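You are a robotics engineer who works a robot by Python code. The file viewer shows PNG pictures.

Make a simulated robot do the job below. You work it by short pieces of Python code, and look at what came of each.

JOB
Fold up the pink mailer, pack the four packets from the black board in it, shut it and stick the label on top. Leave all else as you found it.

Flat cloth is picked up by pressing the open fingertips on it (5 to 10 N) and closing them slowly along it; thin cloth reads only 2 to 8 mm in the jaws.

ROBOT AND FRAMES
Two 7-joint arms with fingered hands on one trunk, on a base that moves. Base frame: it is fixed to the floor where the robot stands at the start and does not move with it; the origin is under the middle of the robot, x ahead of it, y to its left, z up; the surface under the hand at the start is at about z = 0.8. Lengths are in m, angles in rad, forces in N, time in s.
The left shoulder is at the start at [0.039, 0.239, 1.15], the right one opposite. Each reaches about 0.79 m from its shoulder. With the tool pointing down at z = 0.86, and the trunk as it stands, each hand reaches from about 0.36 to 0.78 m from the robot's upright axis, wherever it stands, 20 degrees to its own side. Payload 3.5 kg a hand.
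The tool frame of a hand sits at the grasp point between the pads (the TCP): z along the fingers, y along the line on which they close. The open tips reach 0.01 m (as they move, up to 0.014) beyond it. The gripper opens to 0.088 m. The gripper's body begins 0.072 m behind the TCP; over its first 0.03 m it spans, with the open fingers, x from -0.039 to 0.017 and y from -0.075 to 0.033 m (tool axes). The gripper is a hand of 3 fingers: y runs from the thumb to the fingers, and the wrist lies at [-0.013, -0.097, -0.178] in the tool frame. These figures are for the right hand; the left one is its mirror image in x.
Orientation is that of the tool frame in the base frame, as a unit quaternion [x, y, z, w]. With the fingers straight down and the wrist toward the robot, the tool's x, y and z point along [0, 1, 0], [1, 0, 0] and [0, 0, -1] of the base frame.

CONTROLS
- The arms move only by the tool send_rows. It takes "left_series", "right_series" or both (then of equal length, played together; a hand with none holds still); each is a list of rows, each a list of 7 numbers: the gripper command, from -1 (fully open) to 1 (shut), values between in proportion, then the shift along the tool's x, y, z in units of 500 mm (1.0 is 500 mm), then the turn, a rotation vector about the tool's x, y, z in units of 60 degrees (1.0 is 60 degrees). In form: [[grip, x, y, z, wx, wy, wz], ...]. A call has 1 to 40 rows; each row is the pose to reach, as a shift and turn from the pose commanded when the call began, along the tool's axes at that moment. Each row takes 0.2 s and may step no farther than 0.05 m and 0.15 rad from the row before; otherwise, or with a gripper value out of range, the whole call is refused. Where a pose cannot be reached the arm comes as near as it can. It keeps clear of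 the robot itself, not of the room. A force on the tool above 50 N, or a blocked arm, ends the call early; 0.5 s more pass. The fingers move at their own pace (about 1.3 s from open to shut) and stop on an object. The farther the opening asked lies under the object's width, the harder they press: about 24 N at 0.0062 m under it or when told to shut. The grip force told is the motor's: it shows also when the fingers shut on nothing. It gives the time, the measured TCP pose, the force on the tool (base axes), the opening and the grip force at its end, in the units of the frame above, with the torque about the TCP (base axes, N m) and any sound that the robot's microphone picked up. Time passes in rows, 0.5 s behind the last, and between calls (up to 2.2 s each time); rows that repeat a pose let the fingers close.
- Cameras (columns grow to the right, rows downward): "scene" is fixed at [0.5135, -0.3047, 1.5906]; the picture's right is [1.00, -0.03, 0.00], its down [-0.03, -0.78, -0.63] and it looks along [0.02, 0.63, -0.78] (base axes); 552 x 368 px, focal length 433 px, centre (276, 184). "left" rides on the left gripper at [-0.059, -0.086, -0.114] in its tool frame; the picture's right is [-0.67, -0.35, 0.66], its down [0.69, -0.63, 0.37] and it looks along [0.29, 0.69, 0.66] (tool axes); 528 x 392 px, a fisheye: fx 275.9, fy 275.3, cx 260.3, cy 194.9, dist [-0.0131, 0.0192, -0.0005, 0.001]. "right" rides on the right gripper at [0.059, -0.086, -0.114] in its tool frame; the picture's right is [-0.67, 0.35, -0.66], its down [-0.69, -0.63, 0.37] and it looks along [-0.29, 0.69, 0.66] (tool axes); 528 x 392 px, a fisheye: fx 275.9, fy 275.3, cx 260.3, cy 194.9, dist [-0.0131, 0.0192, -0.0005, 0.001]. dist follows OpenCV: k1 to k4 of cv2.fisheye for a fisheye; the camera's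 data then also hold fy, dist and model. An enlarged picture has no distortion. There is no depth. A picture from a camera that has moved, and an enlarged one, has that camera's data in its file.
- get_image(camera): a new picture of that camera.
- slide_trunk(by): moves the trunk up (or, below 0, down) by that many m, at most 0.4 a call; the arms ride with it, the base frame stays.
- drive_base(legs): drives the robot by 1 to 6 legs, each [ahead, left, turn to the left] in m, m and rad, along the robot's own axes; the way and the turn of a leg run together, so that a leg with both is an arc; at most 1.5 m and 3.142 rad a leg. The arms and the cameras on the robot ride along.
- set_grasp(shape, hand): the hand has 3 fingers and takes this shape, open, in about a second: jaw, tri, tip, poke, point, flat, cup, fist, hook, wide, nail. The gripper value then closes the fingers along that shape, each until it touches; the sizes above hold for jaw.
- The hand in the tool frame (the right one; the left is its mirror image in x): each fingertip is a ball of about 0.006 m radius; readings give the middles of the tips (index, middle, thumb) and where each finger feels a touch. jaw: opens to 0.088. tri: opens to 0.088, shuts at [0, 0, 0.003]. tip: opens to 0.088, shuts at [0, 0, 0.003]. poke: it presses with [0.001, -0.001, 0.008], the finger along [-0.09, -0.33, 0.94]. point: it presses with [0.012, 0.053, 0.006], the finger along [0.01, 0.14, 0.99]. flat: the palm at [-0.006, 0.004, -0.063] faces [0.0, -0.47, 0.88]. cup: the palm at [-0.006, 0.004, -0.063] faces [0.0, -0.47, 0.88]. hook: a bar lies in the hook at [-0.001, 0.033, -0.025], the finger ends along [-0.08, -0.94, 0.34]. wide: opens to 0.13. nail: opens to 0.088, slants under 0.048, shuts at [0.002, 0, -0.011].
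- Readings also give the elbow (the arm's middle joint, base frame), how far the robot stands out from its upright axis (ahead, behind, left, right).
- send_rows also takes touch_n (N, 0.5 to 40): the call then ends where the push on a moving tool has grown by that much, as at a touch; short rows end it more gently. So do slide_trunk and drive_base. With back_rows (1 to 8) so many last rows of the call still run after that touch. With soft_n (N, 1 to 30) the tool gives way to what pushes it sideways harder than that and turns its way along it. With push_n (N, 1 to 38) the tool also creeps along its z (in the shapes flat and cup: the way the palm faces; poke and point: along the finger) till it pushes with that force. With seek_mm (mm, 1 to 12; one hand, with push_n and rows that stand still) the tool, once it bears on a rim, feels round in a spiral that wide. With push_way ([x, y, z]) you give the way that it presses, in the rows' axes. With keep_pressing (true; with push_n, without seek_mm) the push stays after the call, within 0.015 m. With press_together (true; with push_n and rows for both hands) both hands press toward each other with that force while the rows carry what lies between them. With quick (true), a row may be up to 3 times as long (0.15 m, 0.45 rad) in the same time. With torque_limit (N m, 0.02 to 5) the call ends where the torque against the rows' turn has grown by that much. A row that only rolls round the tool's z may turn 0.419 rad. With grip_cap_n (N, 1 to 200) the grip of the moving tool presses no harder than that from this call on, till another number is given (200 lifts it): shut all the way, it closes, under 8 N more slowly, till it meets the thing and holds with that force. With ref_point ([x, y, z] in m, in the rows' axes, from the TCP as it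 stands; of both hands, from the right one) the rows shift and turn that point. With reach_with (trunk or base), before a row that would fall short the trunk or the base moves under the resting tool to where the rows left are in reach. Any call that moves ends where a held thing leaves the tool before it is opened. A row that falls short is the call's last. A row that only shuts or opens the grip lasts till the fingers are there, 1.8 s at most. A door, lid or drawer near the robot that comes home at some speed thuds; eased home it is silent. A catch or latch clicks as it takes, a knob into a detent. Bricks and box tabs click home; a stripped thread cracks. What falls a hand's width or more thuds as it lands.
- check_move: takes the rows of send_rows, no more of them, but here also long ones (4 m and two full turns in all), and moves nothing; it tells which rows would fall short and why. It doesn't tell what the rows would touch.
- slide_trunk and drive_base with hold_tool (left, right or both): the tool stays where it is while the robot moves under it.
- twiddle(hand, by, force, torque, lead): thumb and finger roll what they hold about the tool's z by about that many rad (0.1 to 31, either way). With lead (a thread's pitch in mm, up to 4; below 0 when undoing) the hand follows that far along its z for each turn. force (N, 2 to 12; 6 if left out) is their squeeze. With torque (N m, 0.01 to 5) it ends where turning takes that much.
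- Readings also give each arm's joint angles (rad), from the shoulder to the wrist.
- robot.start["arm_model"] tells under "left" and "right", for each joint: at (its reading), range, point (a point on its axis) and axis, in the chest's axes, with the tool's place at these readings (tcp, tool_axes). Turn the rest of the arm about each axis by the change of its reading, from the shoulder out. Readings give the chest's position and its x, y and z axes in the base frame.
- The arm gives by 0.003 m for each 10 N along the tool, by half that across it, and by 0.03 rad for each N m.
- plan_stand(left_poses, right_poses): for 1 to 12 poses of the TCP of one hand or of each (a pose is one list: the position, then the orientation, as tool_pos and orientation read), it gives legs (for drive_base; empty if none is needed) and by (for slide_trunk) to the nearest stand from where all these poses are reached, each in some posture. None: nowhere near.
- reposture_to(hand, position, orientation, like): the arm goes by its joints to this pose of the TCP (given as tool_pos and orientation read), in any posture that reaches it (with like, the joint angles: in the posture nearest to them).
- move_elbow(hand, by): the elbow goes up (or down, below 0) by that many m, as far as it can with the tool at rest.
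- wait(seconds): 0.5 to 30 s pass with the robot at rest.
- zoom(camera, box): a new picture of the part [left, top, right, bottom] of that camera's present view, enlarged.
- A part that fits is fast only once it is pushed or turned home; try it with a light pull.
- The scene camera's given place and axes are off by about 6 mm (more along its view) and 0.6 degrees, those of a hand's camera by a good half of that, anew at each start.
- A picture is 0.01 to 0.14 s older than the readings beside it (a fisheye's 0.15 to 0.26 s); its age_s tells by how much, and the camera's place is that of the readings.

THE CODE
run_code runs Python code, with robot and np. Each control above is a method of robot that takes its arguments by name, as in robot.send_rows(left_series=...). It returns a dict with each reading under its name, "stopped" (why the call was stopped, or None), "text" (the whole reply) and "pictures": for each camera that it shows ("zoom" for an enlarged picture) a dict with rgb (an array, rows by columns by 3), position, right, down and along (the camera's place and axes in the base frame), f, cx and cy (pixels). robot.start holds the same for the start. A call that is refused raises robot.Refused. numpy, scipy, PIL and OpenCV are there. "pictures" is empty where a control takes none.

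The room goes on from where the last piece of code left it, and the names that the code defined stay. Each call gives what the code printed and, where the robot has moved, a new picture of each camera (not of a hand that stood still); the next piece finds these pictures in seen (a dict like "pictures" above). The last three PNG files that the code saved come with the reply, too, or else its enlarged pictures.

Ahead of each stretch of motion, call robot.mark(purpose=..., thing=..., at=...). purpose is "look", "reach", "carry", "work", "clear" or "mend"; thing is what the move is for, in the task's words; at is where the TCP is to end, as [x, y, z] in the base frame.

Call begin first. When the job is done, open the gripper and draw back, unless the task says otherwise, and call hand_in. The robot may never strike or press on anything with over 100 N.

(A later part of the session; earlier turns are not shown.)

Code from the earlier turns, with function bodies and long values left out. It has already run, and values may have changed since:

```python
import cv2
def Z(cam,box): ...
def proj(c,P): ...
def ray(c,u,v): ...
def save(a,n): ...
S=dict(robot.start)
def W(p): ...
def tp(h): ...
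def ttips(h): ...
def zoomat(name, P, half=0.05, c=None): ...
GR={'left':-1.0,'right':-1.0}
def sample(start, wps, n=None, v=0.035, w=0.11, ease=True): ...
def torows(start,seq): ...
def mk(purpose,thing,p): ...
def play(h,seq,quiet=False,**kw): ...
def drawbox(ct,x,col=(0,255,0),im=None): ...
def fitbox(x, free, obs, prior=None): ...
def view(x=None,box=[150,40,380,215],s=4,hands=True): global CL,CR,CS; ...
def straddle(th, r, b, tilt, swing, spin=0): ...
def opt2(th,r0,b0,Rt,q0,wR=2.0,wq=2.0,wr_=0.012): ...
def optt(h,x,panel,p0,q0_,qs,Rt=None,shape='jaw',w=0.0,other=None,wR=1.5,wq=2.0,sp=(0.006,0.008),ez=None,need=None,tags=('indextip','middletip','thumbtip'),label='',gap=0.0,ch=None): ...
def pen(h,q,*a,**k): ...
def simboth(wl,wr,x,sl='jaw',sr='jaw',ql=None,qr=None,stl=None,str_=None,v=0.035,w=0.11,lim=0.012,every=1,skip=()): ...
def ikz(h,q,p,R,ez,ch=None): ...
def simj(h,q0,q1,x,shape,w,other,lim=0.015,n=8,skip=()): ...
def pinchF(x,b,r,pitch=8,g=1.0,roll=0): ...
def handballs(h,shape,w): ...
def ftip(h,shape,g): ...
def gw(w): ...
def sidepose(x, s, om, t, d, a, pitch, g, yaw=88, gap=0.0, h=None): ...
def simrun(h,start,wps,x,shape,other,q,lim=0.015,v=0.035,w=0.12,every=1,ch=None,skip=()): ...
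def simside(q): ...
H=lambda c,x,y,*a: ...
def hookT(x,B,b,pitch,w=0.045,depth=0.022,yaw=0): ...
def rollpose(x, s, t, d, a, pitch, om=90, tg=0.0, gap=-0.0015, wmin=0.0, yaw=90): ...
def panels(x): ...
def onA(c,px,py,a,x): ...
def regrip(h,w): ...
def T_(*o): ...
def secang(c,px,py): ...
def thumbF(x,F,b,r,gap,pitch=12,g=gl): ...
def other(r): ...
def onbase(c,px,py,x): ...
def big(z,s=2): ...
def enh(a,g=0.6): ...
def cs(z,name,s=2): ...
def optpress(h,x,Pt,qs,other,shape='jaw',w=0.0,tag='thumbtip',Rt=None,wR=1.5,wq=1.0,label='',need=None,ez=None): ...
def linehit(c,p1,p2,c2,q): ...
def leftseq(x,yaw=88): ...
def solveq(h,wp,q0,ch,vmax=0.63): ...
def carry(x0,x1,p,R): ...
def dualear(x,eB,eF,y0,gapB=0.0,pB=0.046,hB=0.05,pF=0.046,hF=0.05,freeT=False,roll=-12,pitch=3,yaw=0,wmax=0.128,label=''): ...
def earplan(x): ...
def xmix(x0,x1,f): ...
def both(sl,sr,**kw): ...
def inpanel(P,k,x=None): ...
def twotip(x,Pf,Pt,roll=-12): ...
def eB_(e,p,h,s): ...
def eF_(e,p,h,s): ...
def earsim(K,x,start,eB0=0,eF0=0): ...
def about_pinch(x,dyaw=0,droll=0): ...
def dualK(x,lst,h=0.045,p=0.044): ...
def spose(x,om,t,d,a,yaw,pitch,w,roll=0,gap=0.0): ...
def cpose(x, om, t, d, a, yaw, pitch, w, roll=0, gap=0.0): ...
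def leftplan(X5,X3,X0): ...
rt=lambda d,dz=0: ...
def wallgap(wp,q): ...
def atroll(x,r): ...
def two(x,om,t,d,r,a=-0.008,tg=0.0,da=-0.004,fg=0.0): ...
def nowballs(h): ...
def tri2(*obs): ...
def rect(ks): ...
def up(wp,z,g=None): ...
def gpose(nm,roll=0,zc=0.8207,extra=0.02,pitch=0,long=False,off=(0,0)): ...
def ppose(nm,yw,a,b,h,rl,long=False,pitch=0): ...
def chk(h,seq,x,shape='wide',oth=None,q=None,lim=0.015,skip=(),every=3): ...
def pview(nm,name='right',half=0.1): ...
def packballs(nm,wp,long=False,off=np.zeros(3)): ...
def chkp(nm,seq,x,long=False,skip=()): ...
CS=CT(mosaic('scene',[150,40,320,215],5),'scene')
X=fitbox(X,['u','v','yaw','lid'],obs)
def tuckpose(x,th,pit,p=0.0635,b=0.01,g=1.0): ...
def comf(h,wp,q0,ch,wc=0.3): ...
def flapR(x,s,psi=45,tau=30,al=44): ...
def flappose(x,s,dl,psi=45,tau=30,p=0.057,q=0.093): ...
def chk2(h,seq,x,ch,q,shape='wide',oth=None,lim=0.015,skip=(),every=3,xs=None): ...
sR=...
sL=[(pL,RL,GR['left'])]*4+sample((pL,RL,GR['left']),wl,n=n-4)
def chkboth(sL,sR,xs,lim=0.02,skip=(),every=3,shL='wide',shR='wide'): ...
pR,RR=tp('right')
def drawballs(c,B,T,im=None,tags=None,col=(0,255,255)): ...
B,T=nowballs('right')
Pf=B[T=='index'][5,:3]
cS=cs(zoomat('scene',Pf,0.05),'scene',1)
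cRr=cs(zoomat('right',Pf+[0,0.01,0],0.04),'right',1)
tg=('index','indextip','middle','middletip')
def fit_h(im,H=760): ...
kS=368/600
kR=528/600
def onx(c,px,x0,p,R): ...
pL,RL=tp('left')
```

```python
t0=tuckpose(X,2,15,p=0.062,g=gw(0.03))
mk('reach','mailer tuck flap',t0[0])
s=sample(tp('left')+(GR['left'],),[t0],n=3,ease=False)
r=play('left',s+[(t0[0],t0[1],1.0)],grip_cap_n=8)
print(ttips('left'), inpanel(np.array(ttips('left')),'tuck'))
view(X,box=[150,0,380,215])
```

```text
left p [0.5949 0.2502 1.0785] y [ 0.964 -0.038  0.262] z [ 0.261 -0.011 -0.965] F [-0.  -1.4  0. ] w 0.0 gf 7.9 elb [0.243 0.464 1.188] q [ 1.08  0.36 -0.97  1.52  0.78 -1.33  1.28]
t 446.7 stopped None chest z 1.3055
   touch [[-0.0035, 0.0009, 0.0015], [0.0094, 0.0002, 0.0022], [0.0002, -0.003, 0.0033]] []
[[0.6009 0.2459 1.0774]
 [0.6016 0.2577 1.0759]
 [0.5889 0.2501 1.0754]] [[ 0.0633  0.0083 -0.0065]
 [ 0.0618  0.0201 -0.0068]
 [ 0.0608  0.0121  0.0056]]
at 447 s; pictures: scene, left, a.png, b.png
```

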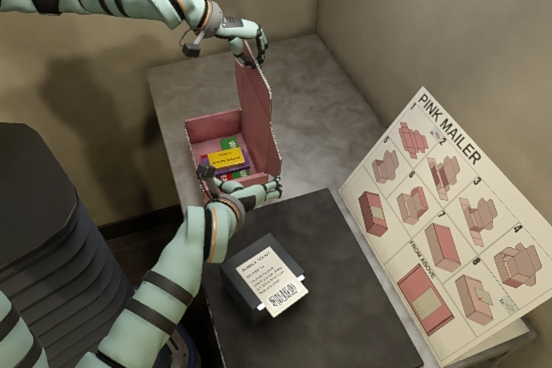

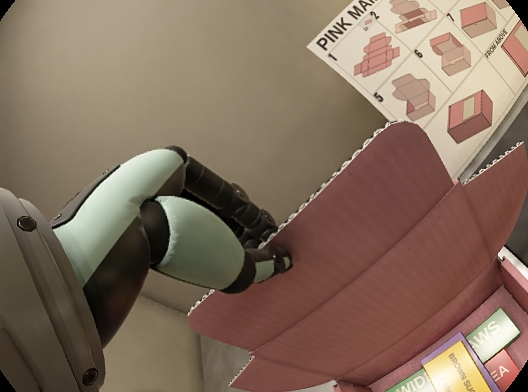

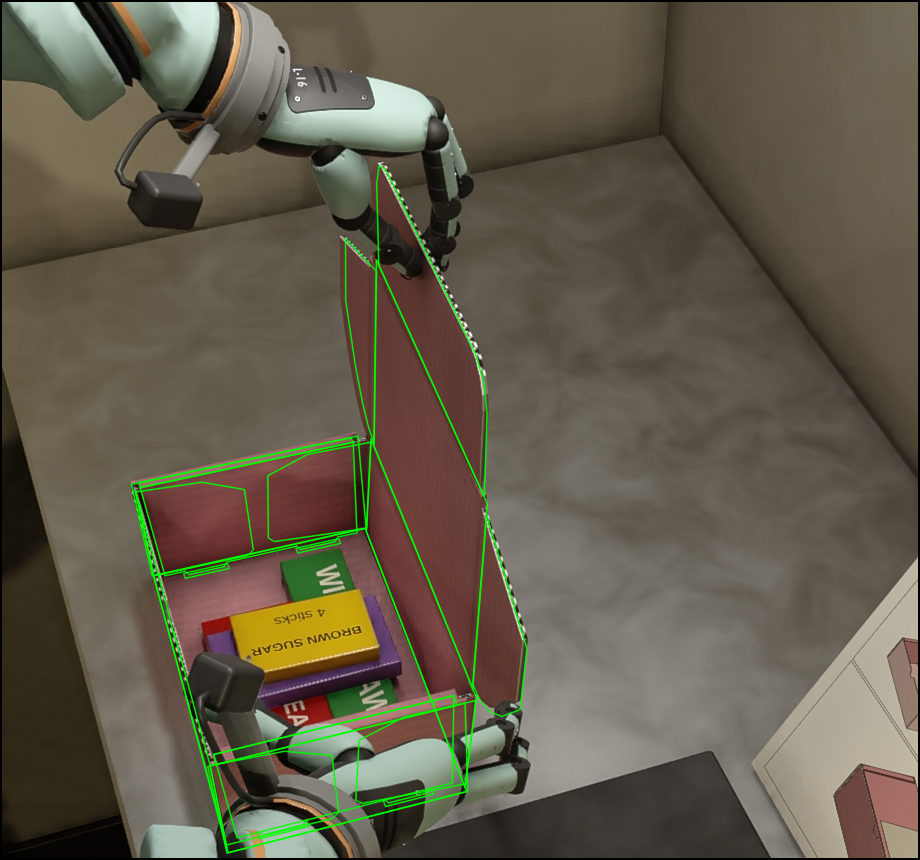

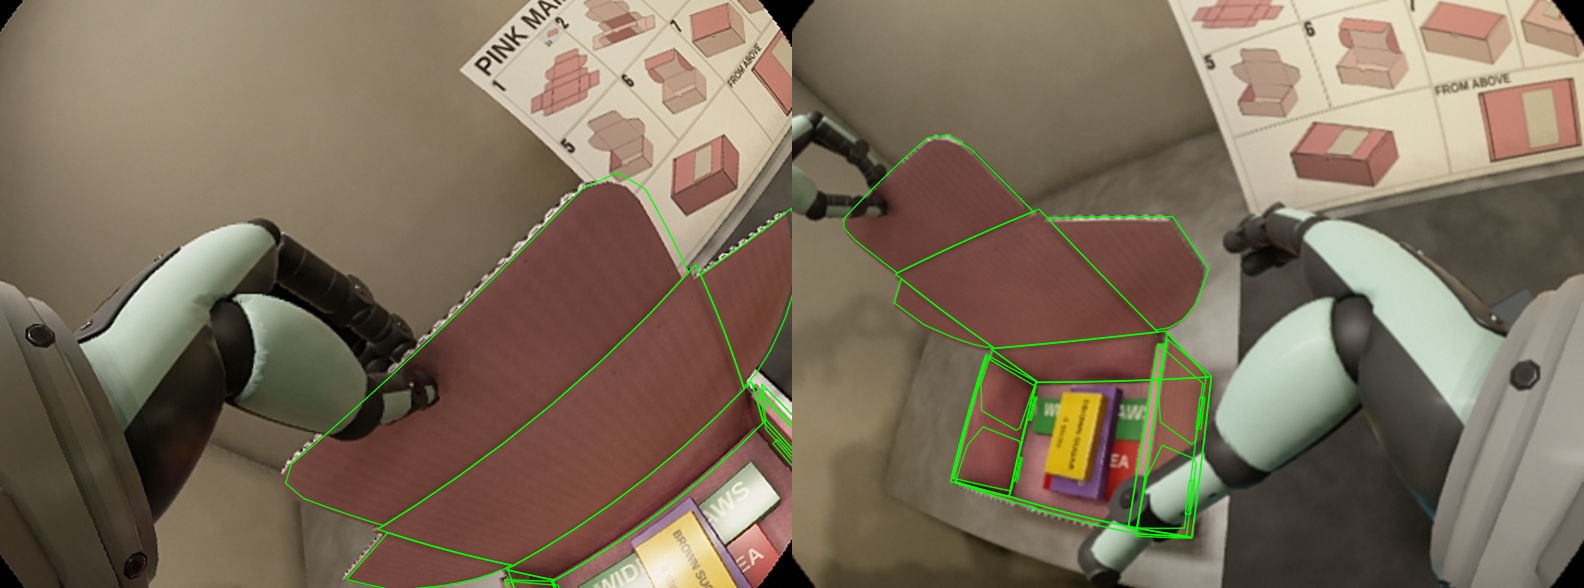

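```python
def pitof(th): return np.interp(th,[2,30,60,100],[15,26,44,70])
ths=[6,13,22,31,40,49,58,67,76,84,92,97,100]
sA=[tuckpose(dict(X,lid=np.interp(th,[2,13,100],[1.8,3,2])),th,pitof(th),p=0.062,b=0.012) for th in ths]
xs=[dict(X,tuck=th) for th in ths]
sRr=[tp('right')+(-1,)]*len(sA)
chkboth(sA,sRr,xs,skip=('tuck',),every=2)
print(robot.check_move(left_series=torows(tp('left'),sA))['text'])
```

```text
0 L 0.0 [ 1.1  0.4 -1.   1.5  0.7 -1.3  1.3] [0.24 0.47 1.18] [] R 0.0 [-0.1  0.6 -0.2  2.1  1.  -0.8  1.6] []
2 L 0.0 [ 1.   0.4 -1.   1.7  0.6 -1.3  1.4] [0.22 0.48 1.16] [] R 0.0 [-0.1  0.6 -0.2  2.1  1.  -0.8  1.6] []
4 L 0.0 [ 0.8  0.5 -1.   1.8  0.3 -1.2  1.5] [0.19 0.49 1.14] [] R 0.0 [-0.1  0.6 -0.2  2.1  1.  -0.8  1.6] []
6 L 0.0 [ 0.7  0.5 -1.1  1.8 -0.1 -1.1  1.6] [0.16 0.49 1.11] [] R 0.0 [-0.1  0.6 -0.2  2.1  1.  -0.8  1.6] []
8 L 0.0 [ 0.6  0.4 -1.1  1.7 -0.6 -1.   1.8] [0.13 0.48 1.08] [] R 0.0 [-0.1  0.6 -0.2  2.1  1.  -0.8  1.6] []
10 L 0.0 [ 0.5  0.4 -1.1  1.6 -1.1 -0.9  2.2] [0.11 0.46 1.06] [] R 0.0 [-0.1  0.6 -0.2  2.1  1.  -0.8  1.6] []
12 L 0.0 [ 0.5  0.3 -1.1  1.5 -1.3 -1.   2.4] [0.11 0.45 1.06] [] R 0.0 [-0.1  0.6 -0.2  2.1  1.  -0.8  1.6] []
every row is in reach
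left fingertips at the last pose, as now bent (base frame): [[0.429, 0.398, 1.014], [0.426, 0.41, 1.014], [0.423, 0.4, 1.003]]
at 447 s; pictures: scene
```

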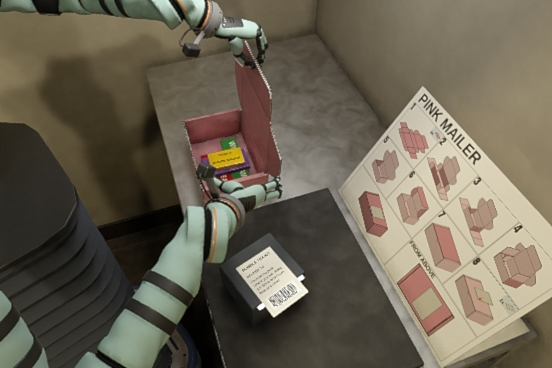

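```python
mk('work','mailer tuck flap',sA[-1][0])
r=play('left',sA[:8],grip_cap_n=8)
view(dict(X,tuck=67),box=[150,0,380,215])
```

```text
left p [0.5281 0.2497 1.0535] y [ 0.654 -0.028  0.756] z [ 0.756 -0.028 -0.654] F [-3.4  1.6 17.3] w 0.0013 gf 7.9 elb [0.145 0.491 1.094] q [ 0.66  0.46 -1.09  1.82 -0.36 -1.06  1.7 ]
t 448.9 stopped None chest z 1.3066
   touch [[-0.0046, 0.005, 0.0032], [0.0109, 0.004, 0.0038], [-0.0003, 0.0019, 0.0012]] []
at 449 s; pictures: scene, left, a.png, b.png
```

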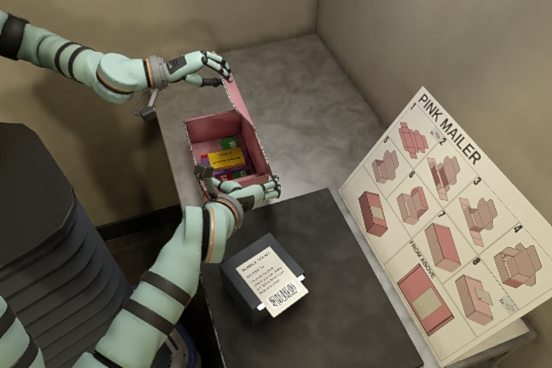

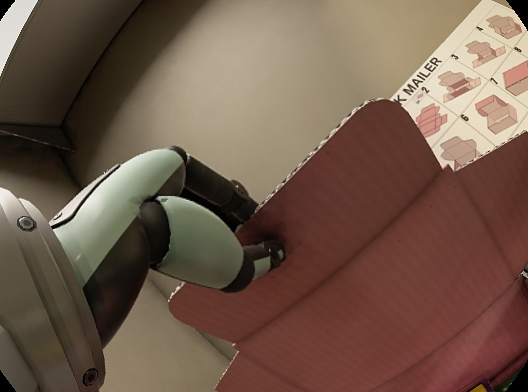

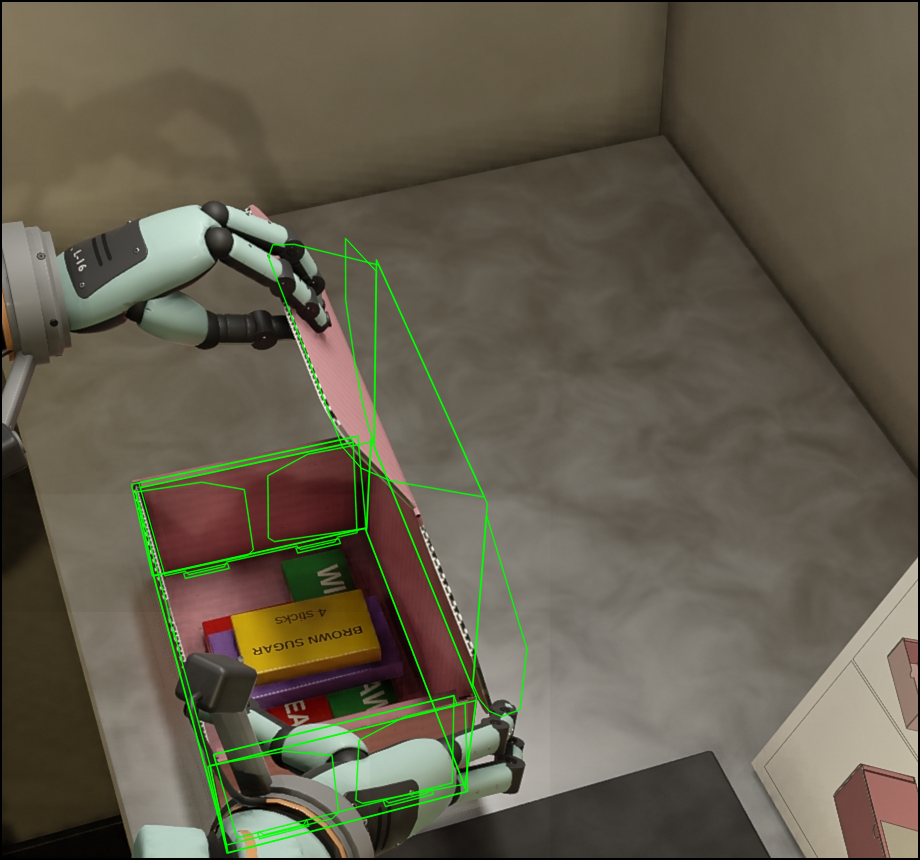

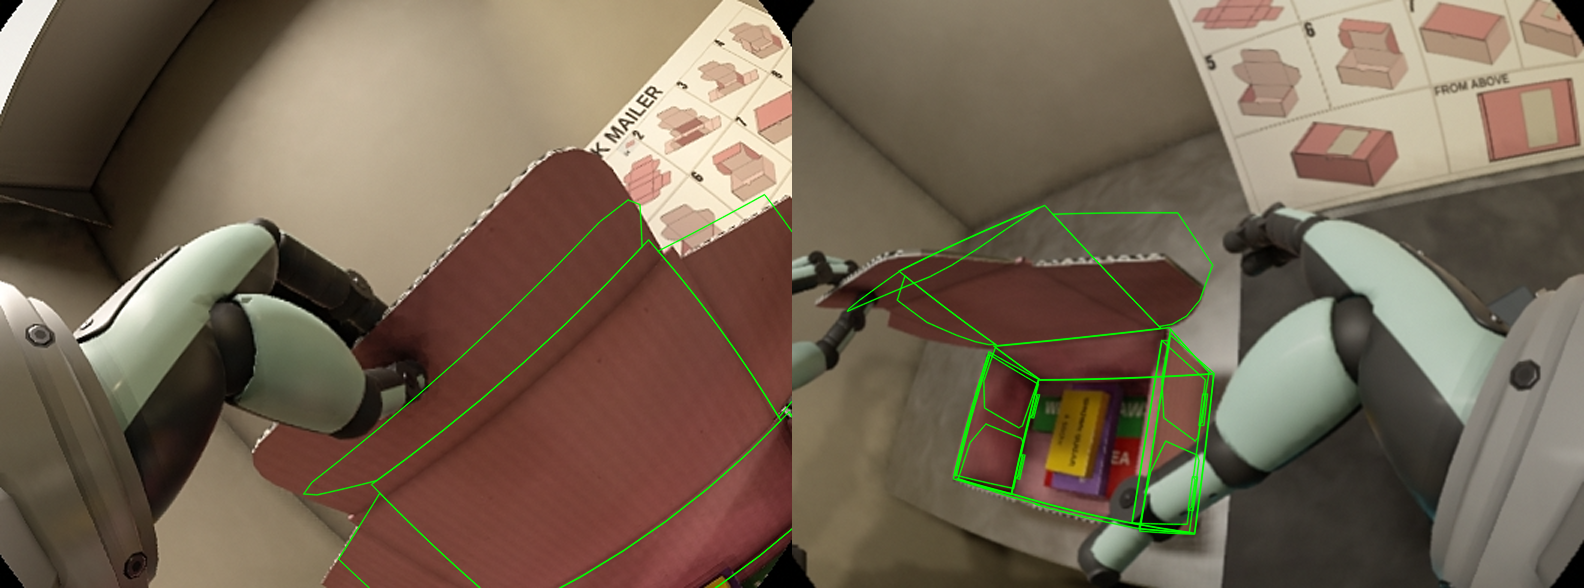

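```python
cS=cs(Z('scene',[200,40,320,200]),'scene',3); print(cS['rgb'].shape)
cR=cs(Z('right',[0,120,320,360]),'right',2); print(cR['rgb'].shape)
save(enh(cS['rgb'],0.8),'a.png'); save(enh(cR['rgb'],0.8),'b.png')
print(ttips('left'),S['left_moment'] if 'left_moment' in S else [k for k in S if 'mom' in k or 'torq' in k])
```

```text
(1104, 1656, 3)
(1056, 1056, 3)
[[0.5361 0.244  1.0579]
 [0.5381 0.2588 1.0561]
 [0.5277 0.2495 1.0516]] [0.0, -0.04, 0.02]
at 449 s; pictures: a.png, b.png
```

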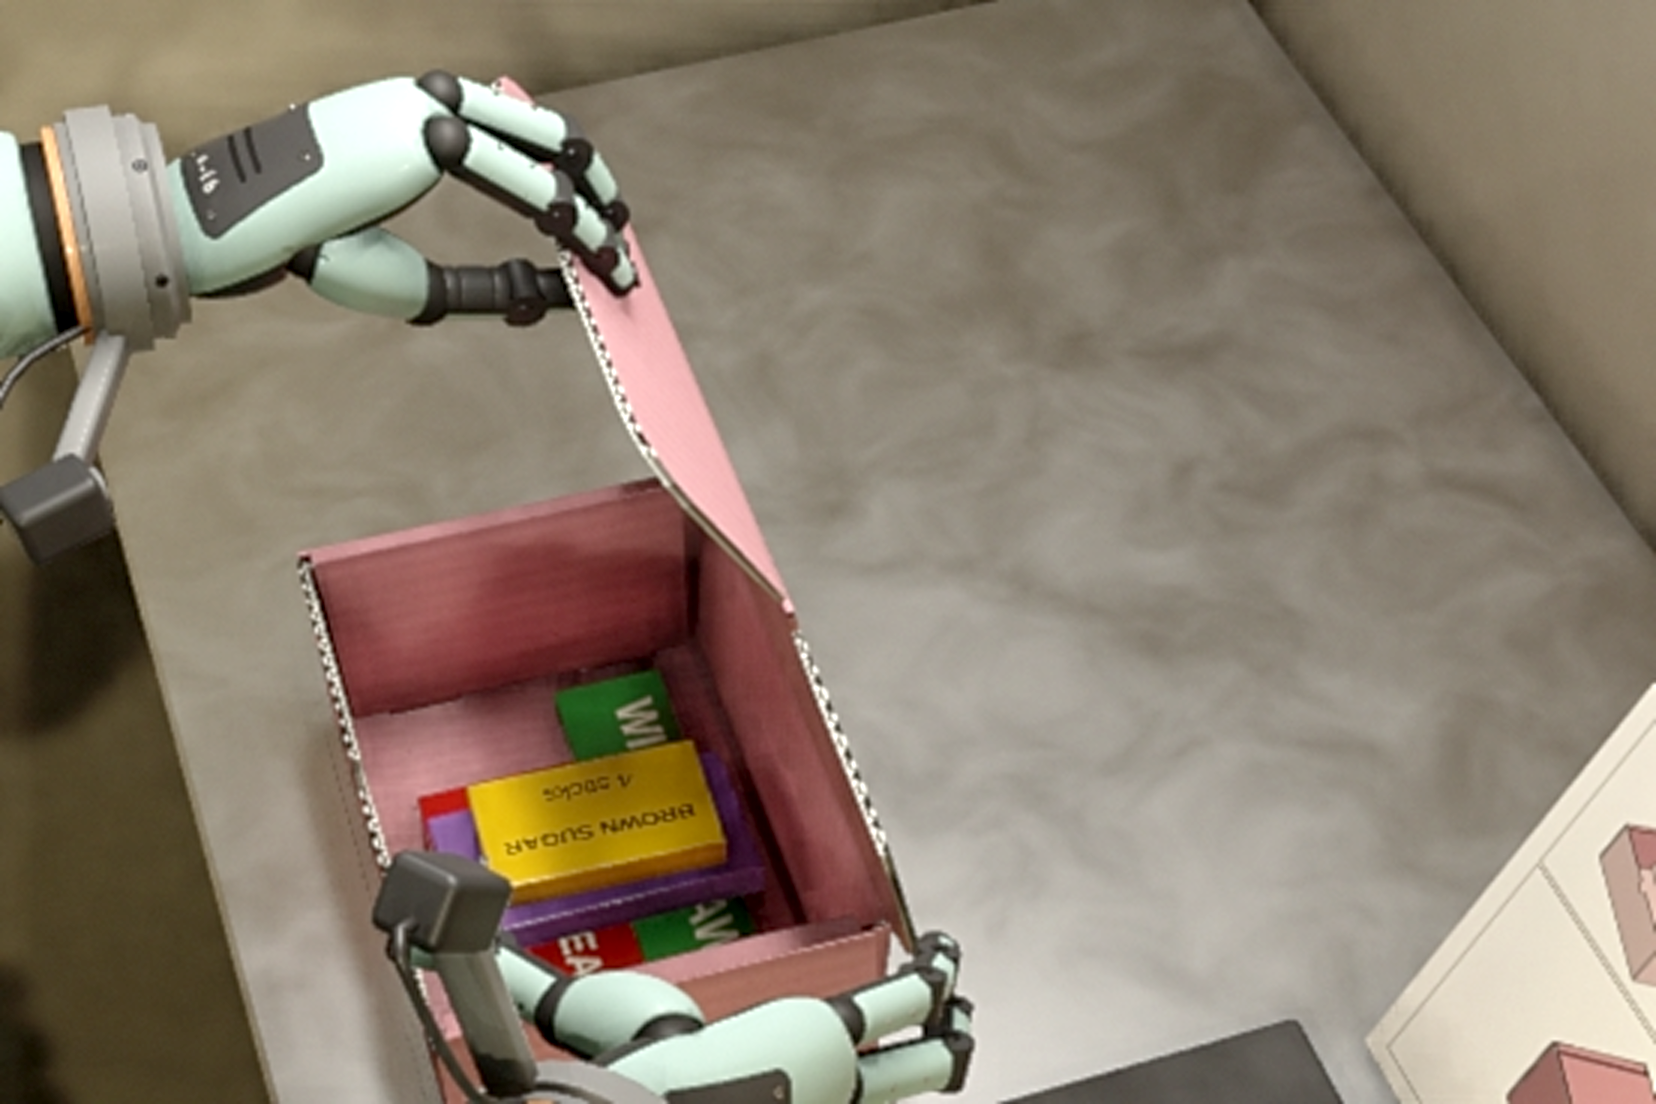

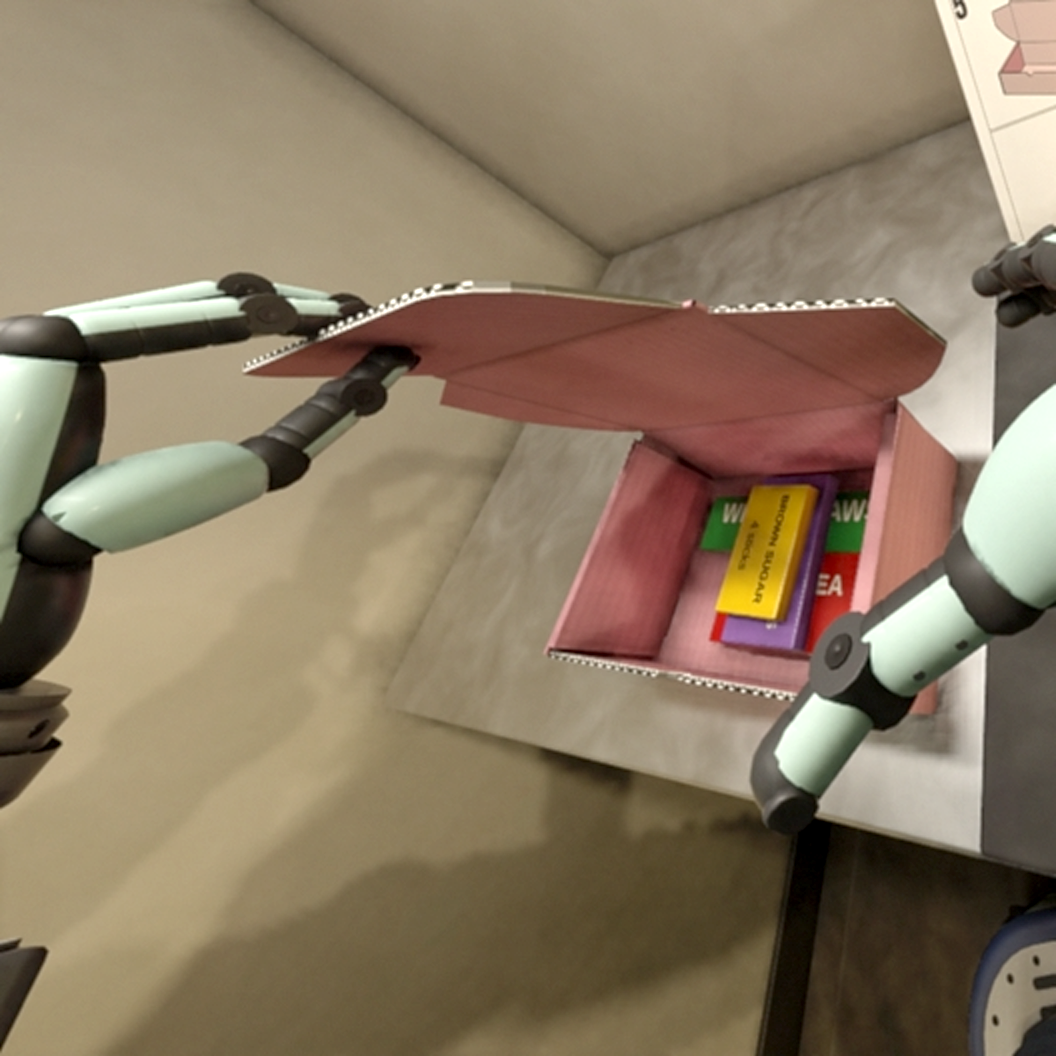

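```python
obs=[(cS,303,556,'F',0.0763,0.11),(cS,788,606,'lid',0.1345,-0.10),(cS,884,856,'dR',0.069,0.103),(cS,912,950,'dR',0.069,0.059),(cS,640,445,'tuck',0.0715,-0.078),(cS,884,930,'lid',0,-0.11,-0.002),
(cR,893,305,'dR',0.069,0.103),(cR,944,345,'dR',0.069,0.059),(cR,710,313,'dR',0,0.127),(cR,441,402,'dL',0.069,0.103),(cR,552,652,'F',0.0763,0.11),(cR,245,371,'tuck',0.0715,0.080),(cR,690,307,'lid',0.1345,-0.10),(cR,470,291,'tuck',0.0715,-0.078),(cR,640,436,'lid',0,0.106)]
X1=fitbox(dict(X,lid=14,tuck=10,dL=0,dR=0),['u','v','yaw','B','lid','tuck','dL','dR'],obs)
print(inpanel(np.array(ttips('left')),'tuck',X1))
save(np.hstack([fit_h(drawbox(cS,X1),640),fit_h(drawbox(cR,X1),640)]),'a.png')
F_=np.array([-3.4,1.6,17.3]); pc=tp('left')[0]+tp('left')[1]@[0,0.003,0.003]
for k in('tuck','lid','B'):
    o=panels(X1)[k][0]; print(k,np.round(np.cross(pc-o,-F_),3))
```

```text
{'u': 0.5053, 'v': 0.2436, 'z': 0.8032, 'yaw': -1.4, 'F': 90.5, 'pitch': 0, 'roll': 0, 'B': 88.9, 'lid': 10.2, 'eBR': 90, 'eFR': 90, 'oR': 90, 'tR': 180, 'tuck': 20.2, 't1R': 76, 'oL': 90, 'eBL': 90, 'eFL': 90, 'tL': 180, 't1L': 78, 'dL': -2.1, 'dR': -0.3} res mm [ 4.2  1.   0.7  1.3  9.4  3.4  2.1  1.2  2.4  2.8  1.5  3.4  2.9 12.2  1.5]
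[[ 0.0482  0.0012 -0.0049]
 [ 0.0458  0.016  -0.0056]
 [ 0.0468  0.0064  0.0056]]
tuck [-0.059 -0.26   0.013]
lid [ 0.145 -0.177  0.045]
B [0.269 0.112 0.043]
at 449 s; pictures: a.png
```

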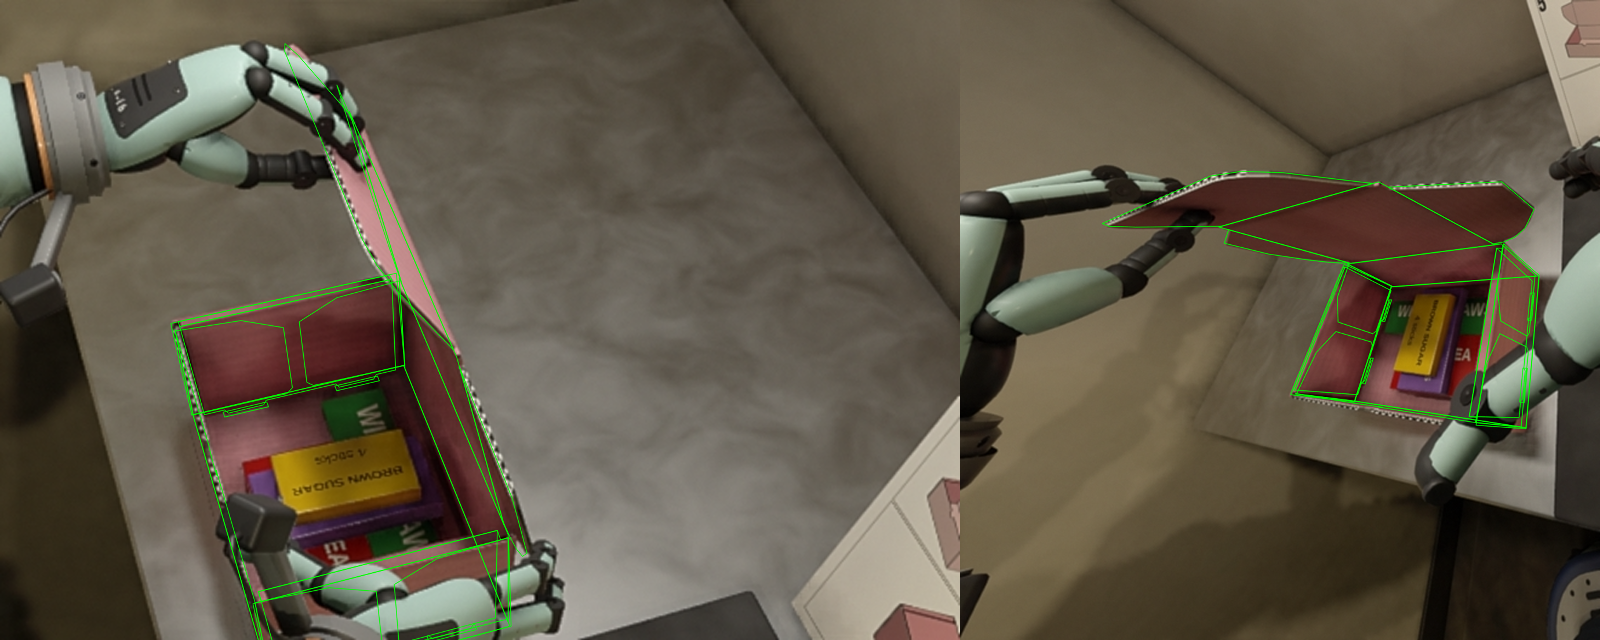

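```python
p,R=tp('left'); print(np.round(inpanel(p+R@[0,0,0.003],'tuck',X1),4), tuckpose(X1,20.2,49,p=0.047,b=0.007)[0],p)
ths=[24,31,39,47,55,63,71,78,85,90]
xs=[dict(X1,tuck=th,lid=np.interp(th,[20,50,90],[10.2,7,4]),B=np.interp(th,[20,90],[88.9,87])) for th in ths]
sA=[tuckpose(x_,x_['tuck'],np.interp(x_['tuck'],[20,45,90],[49,56,73]),p=0.047,b=0.007) for x_ in xs]
print(np.round([s_[0] for s_ in sA],4))
chkboth(sA,[tp('right')+(-1,)]*len(sA),xs,skip=('tuck',),every=3)
```

```text
[[0.0455 0.0066 0.0033]] [0.5315 0.25   1.0572] [0.5281 0.2497 1.0535]
[[0.5305 0.25   1.056 ]
 [0.5288 0.25   1.0535]
 [0.5271 0.2501 1.05  ]
 [0.526  0.2501 1.046 ]
 [0.5249 0.2501 1.0413]
 [0.5243 0.2501 1.0361]
 [0.5242 0.2501 1.0306]
 [0.5248 0.2501 1.0256]
 [0.5259 0.2501 1.0204]
 [0.5271 0.2501 1.0166]]
0 L 0.0 [ 0.7  0.4 -1.1  1.8 -0.4 -1.1  1.7] [0.14 0.48 1.09] [] R 0.0 [-0.2  0.6 -0.2  2.1  1.  -0.8  1.6] []
3 L 0.0 [ 0.6  0.4 -1.1  1.7 -0.7 -1.   1.9] [0.13 0.48 1.08] [] R 0.0 [-0.2  0.6 -0.2  2.1  1.  -0.8  1.6] []
6 L 0.0 [ 0.5  0.4 -1.1  1.6 -1.1 -1.   2.2] [0.12 0.46 1.07] [] R 0.0 [-0.2  0.6 -0.2  2.1  1.  -0.8  1.6] []
9 L 0.0 [ 0.5  0.3 -1.2  1.4 -1.3 -1.1  2.5] [0.12 0.45 1.06] [] R 0.0 [-0.2  0.6 -0.2  2.1  1.  -0.8  1.6] []
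at 449 s; pictures: none, as the robot has not moved
```

```python
off=p-tuckpose(X1,20.2,49,p=0.047,b=0.007)[0]
sA2=[(a+off*np.interp(i,[0,9],[1,0.3]),b,g) for i,(a,b,g) in enumerate(sA)]
mk('work','mailer tuck flap',sA2[-1][0])
r=play('left',sA2[:6],grip_cap_n=14); print(S['left_moment'])
view(xs[5],box=[150,0,380,215])
```

```text
left p [0.5236 0.251  1.0288] y [ 0.462 -0.016  0.887] z [ 0.887 -0.026 -0.462] F [-1.8  0.7  7.4] w 0.0003 gf 14.3 elb [0.121 0.47  1.068] q [ 0.55  0.4  -1.12  1.66 -0.94 -0.99  2.07]
t 450.7 stopped None chest z 1.3062
   touch [[-0.006, 0.0029, 0.003], [0.009, 0.0026, 0.0055], [-0.0005, 0.0002, -0.0004]] []
[0.07, -0.06, 0.01]
at 451 s; pictures: scene, left, a.png, b.png
```

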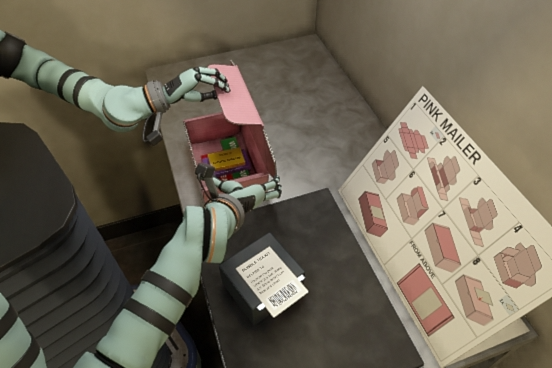

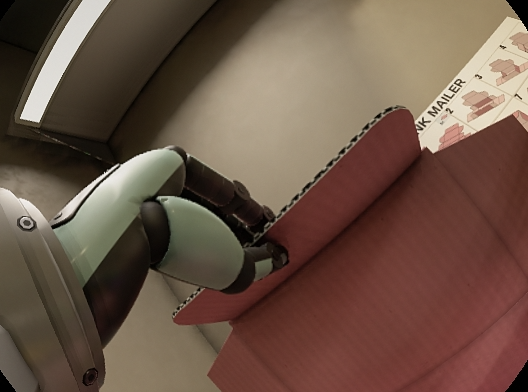

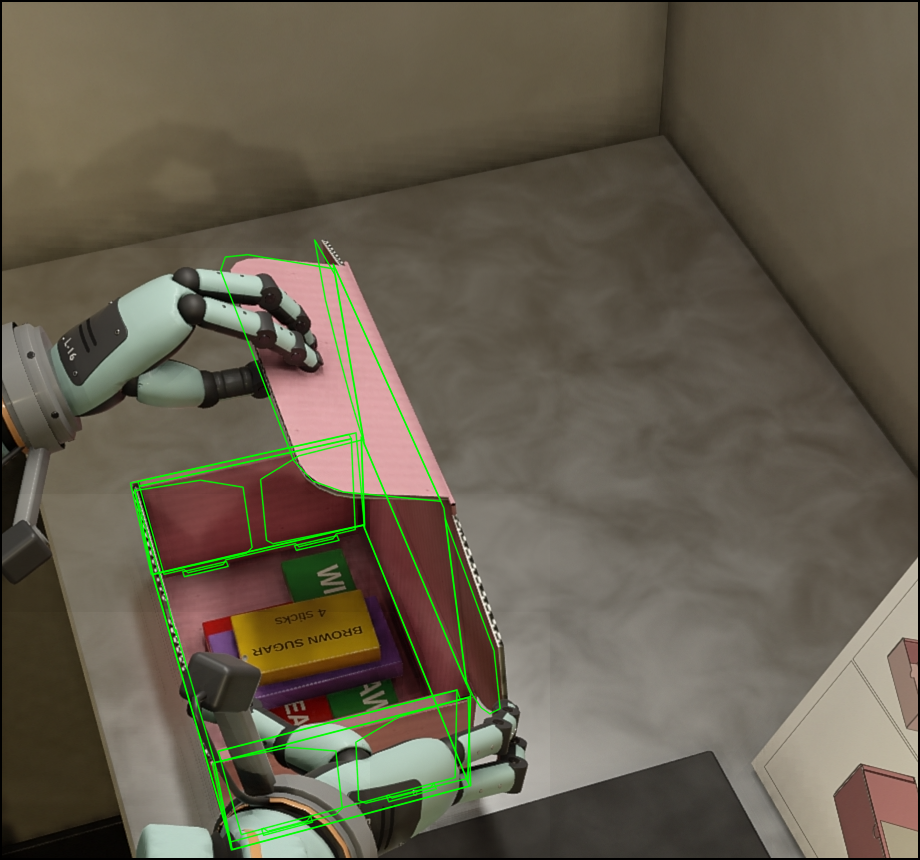

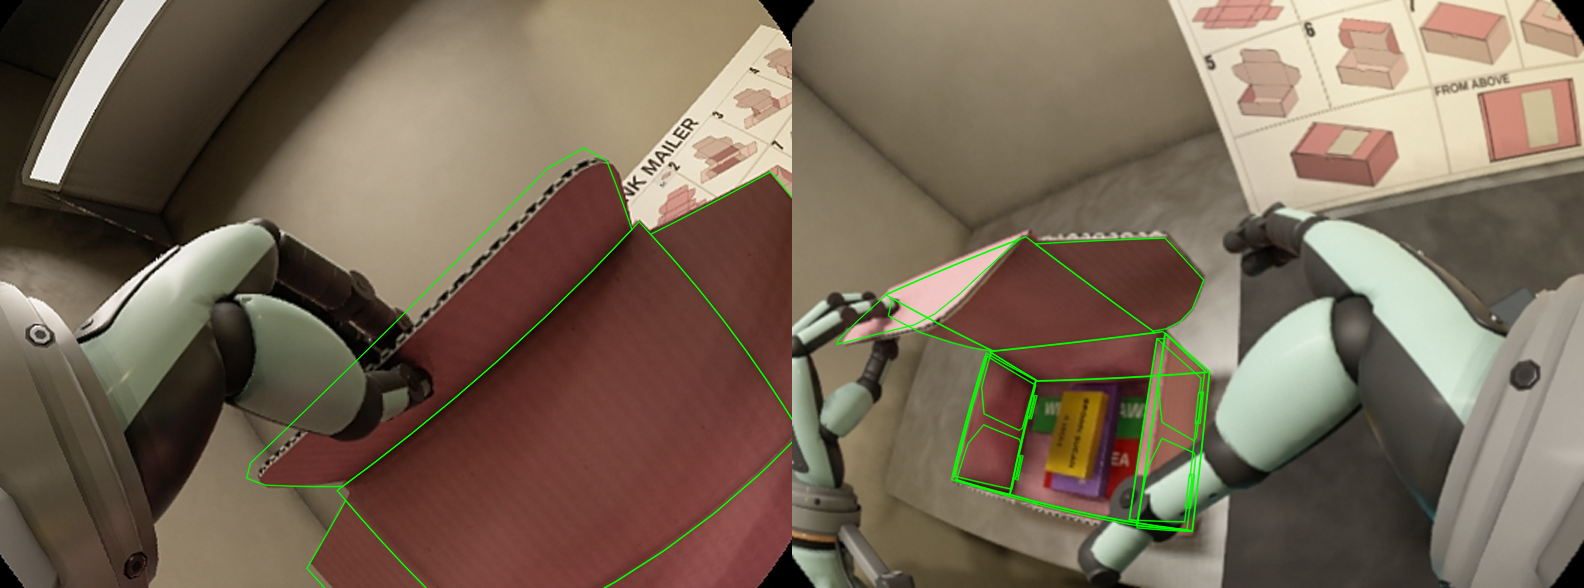

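```python
p,R=tp('left')
ths=[74,81,88,94,97]
xs=[dict(X1,tuck=th,lid=4.5,B=87) for th in ths]
p0=tuckpose(dict(X1,tuck=68,lid=5,B=87.3),68,62.5,p=0.047,b=0.007)[0]; print(p-p0)
sA=[tuckpose(x_,x_['tuck'],np.interp(x_['tuck'],[68,97],[63,77]),p=0.047,b=0.007) for x_ in xs]
sA=[(a+p-p0,b,g) for a,b,g in sA]
chkboth(sA,[tp('right')+(-1,)]*len(sA),xs,skip=('tuck',),every=4)
r=play('left',sA,grip_cap_n=12); print(S['left_moment'])
view(xs[-1],box=[150,0,380,215])
```

```text
[-0.0035  0.001  -0.0048]
0 L 0.0 [ 0.5  0.4 -1.1  1.6 -1.1 -1.   2.2] [0.12 0.46 1.07] [] R 0.0 [-0.2  0.6 -0.2  2.1  1.  -0.8  1.6] []
4 L 0.0 [ 0.5  0.3 -1.2  1.3 -1.4 -1.2  2.6] [0.12 0.44 1.06] [] R 0.0 [-0.2  0.6 -0.2  2.1  1.  -0.8  1.6] []
left p [0.5225 0.2497 1.0056] y [0.22  0.001 0.976] z [ 0.975 -0.02  -0.22 ] F [-0.8  2.5  7. ] w 0.0003 gf 11.7 elb [0.125 0.438 1.056] q [ 0.52  0.3  -1.18  1.34 -1.4  -1.19  2.6 ]
t 452.0 stopped None chest z 1.3062
   touch [[-0.0039, 0.0038, 0.0048], [0.0089, 0.0056, 0.0073], [-0.0001, -0.0015, -0.0004]] []
[0.08, -0.14, 0.02]
at 452 s; pictures: scene, left, a.png, b.png
```

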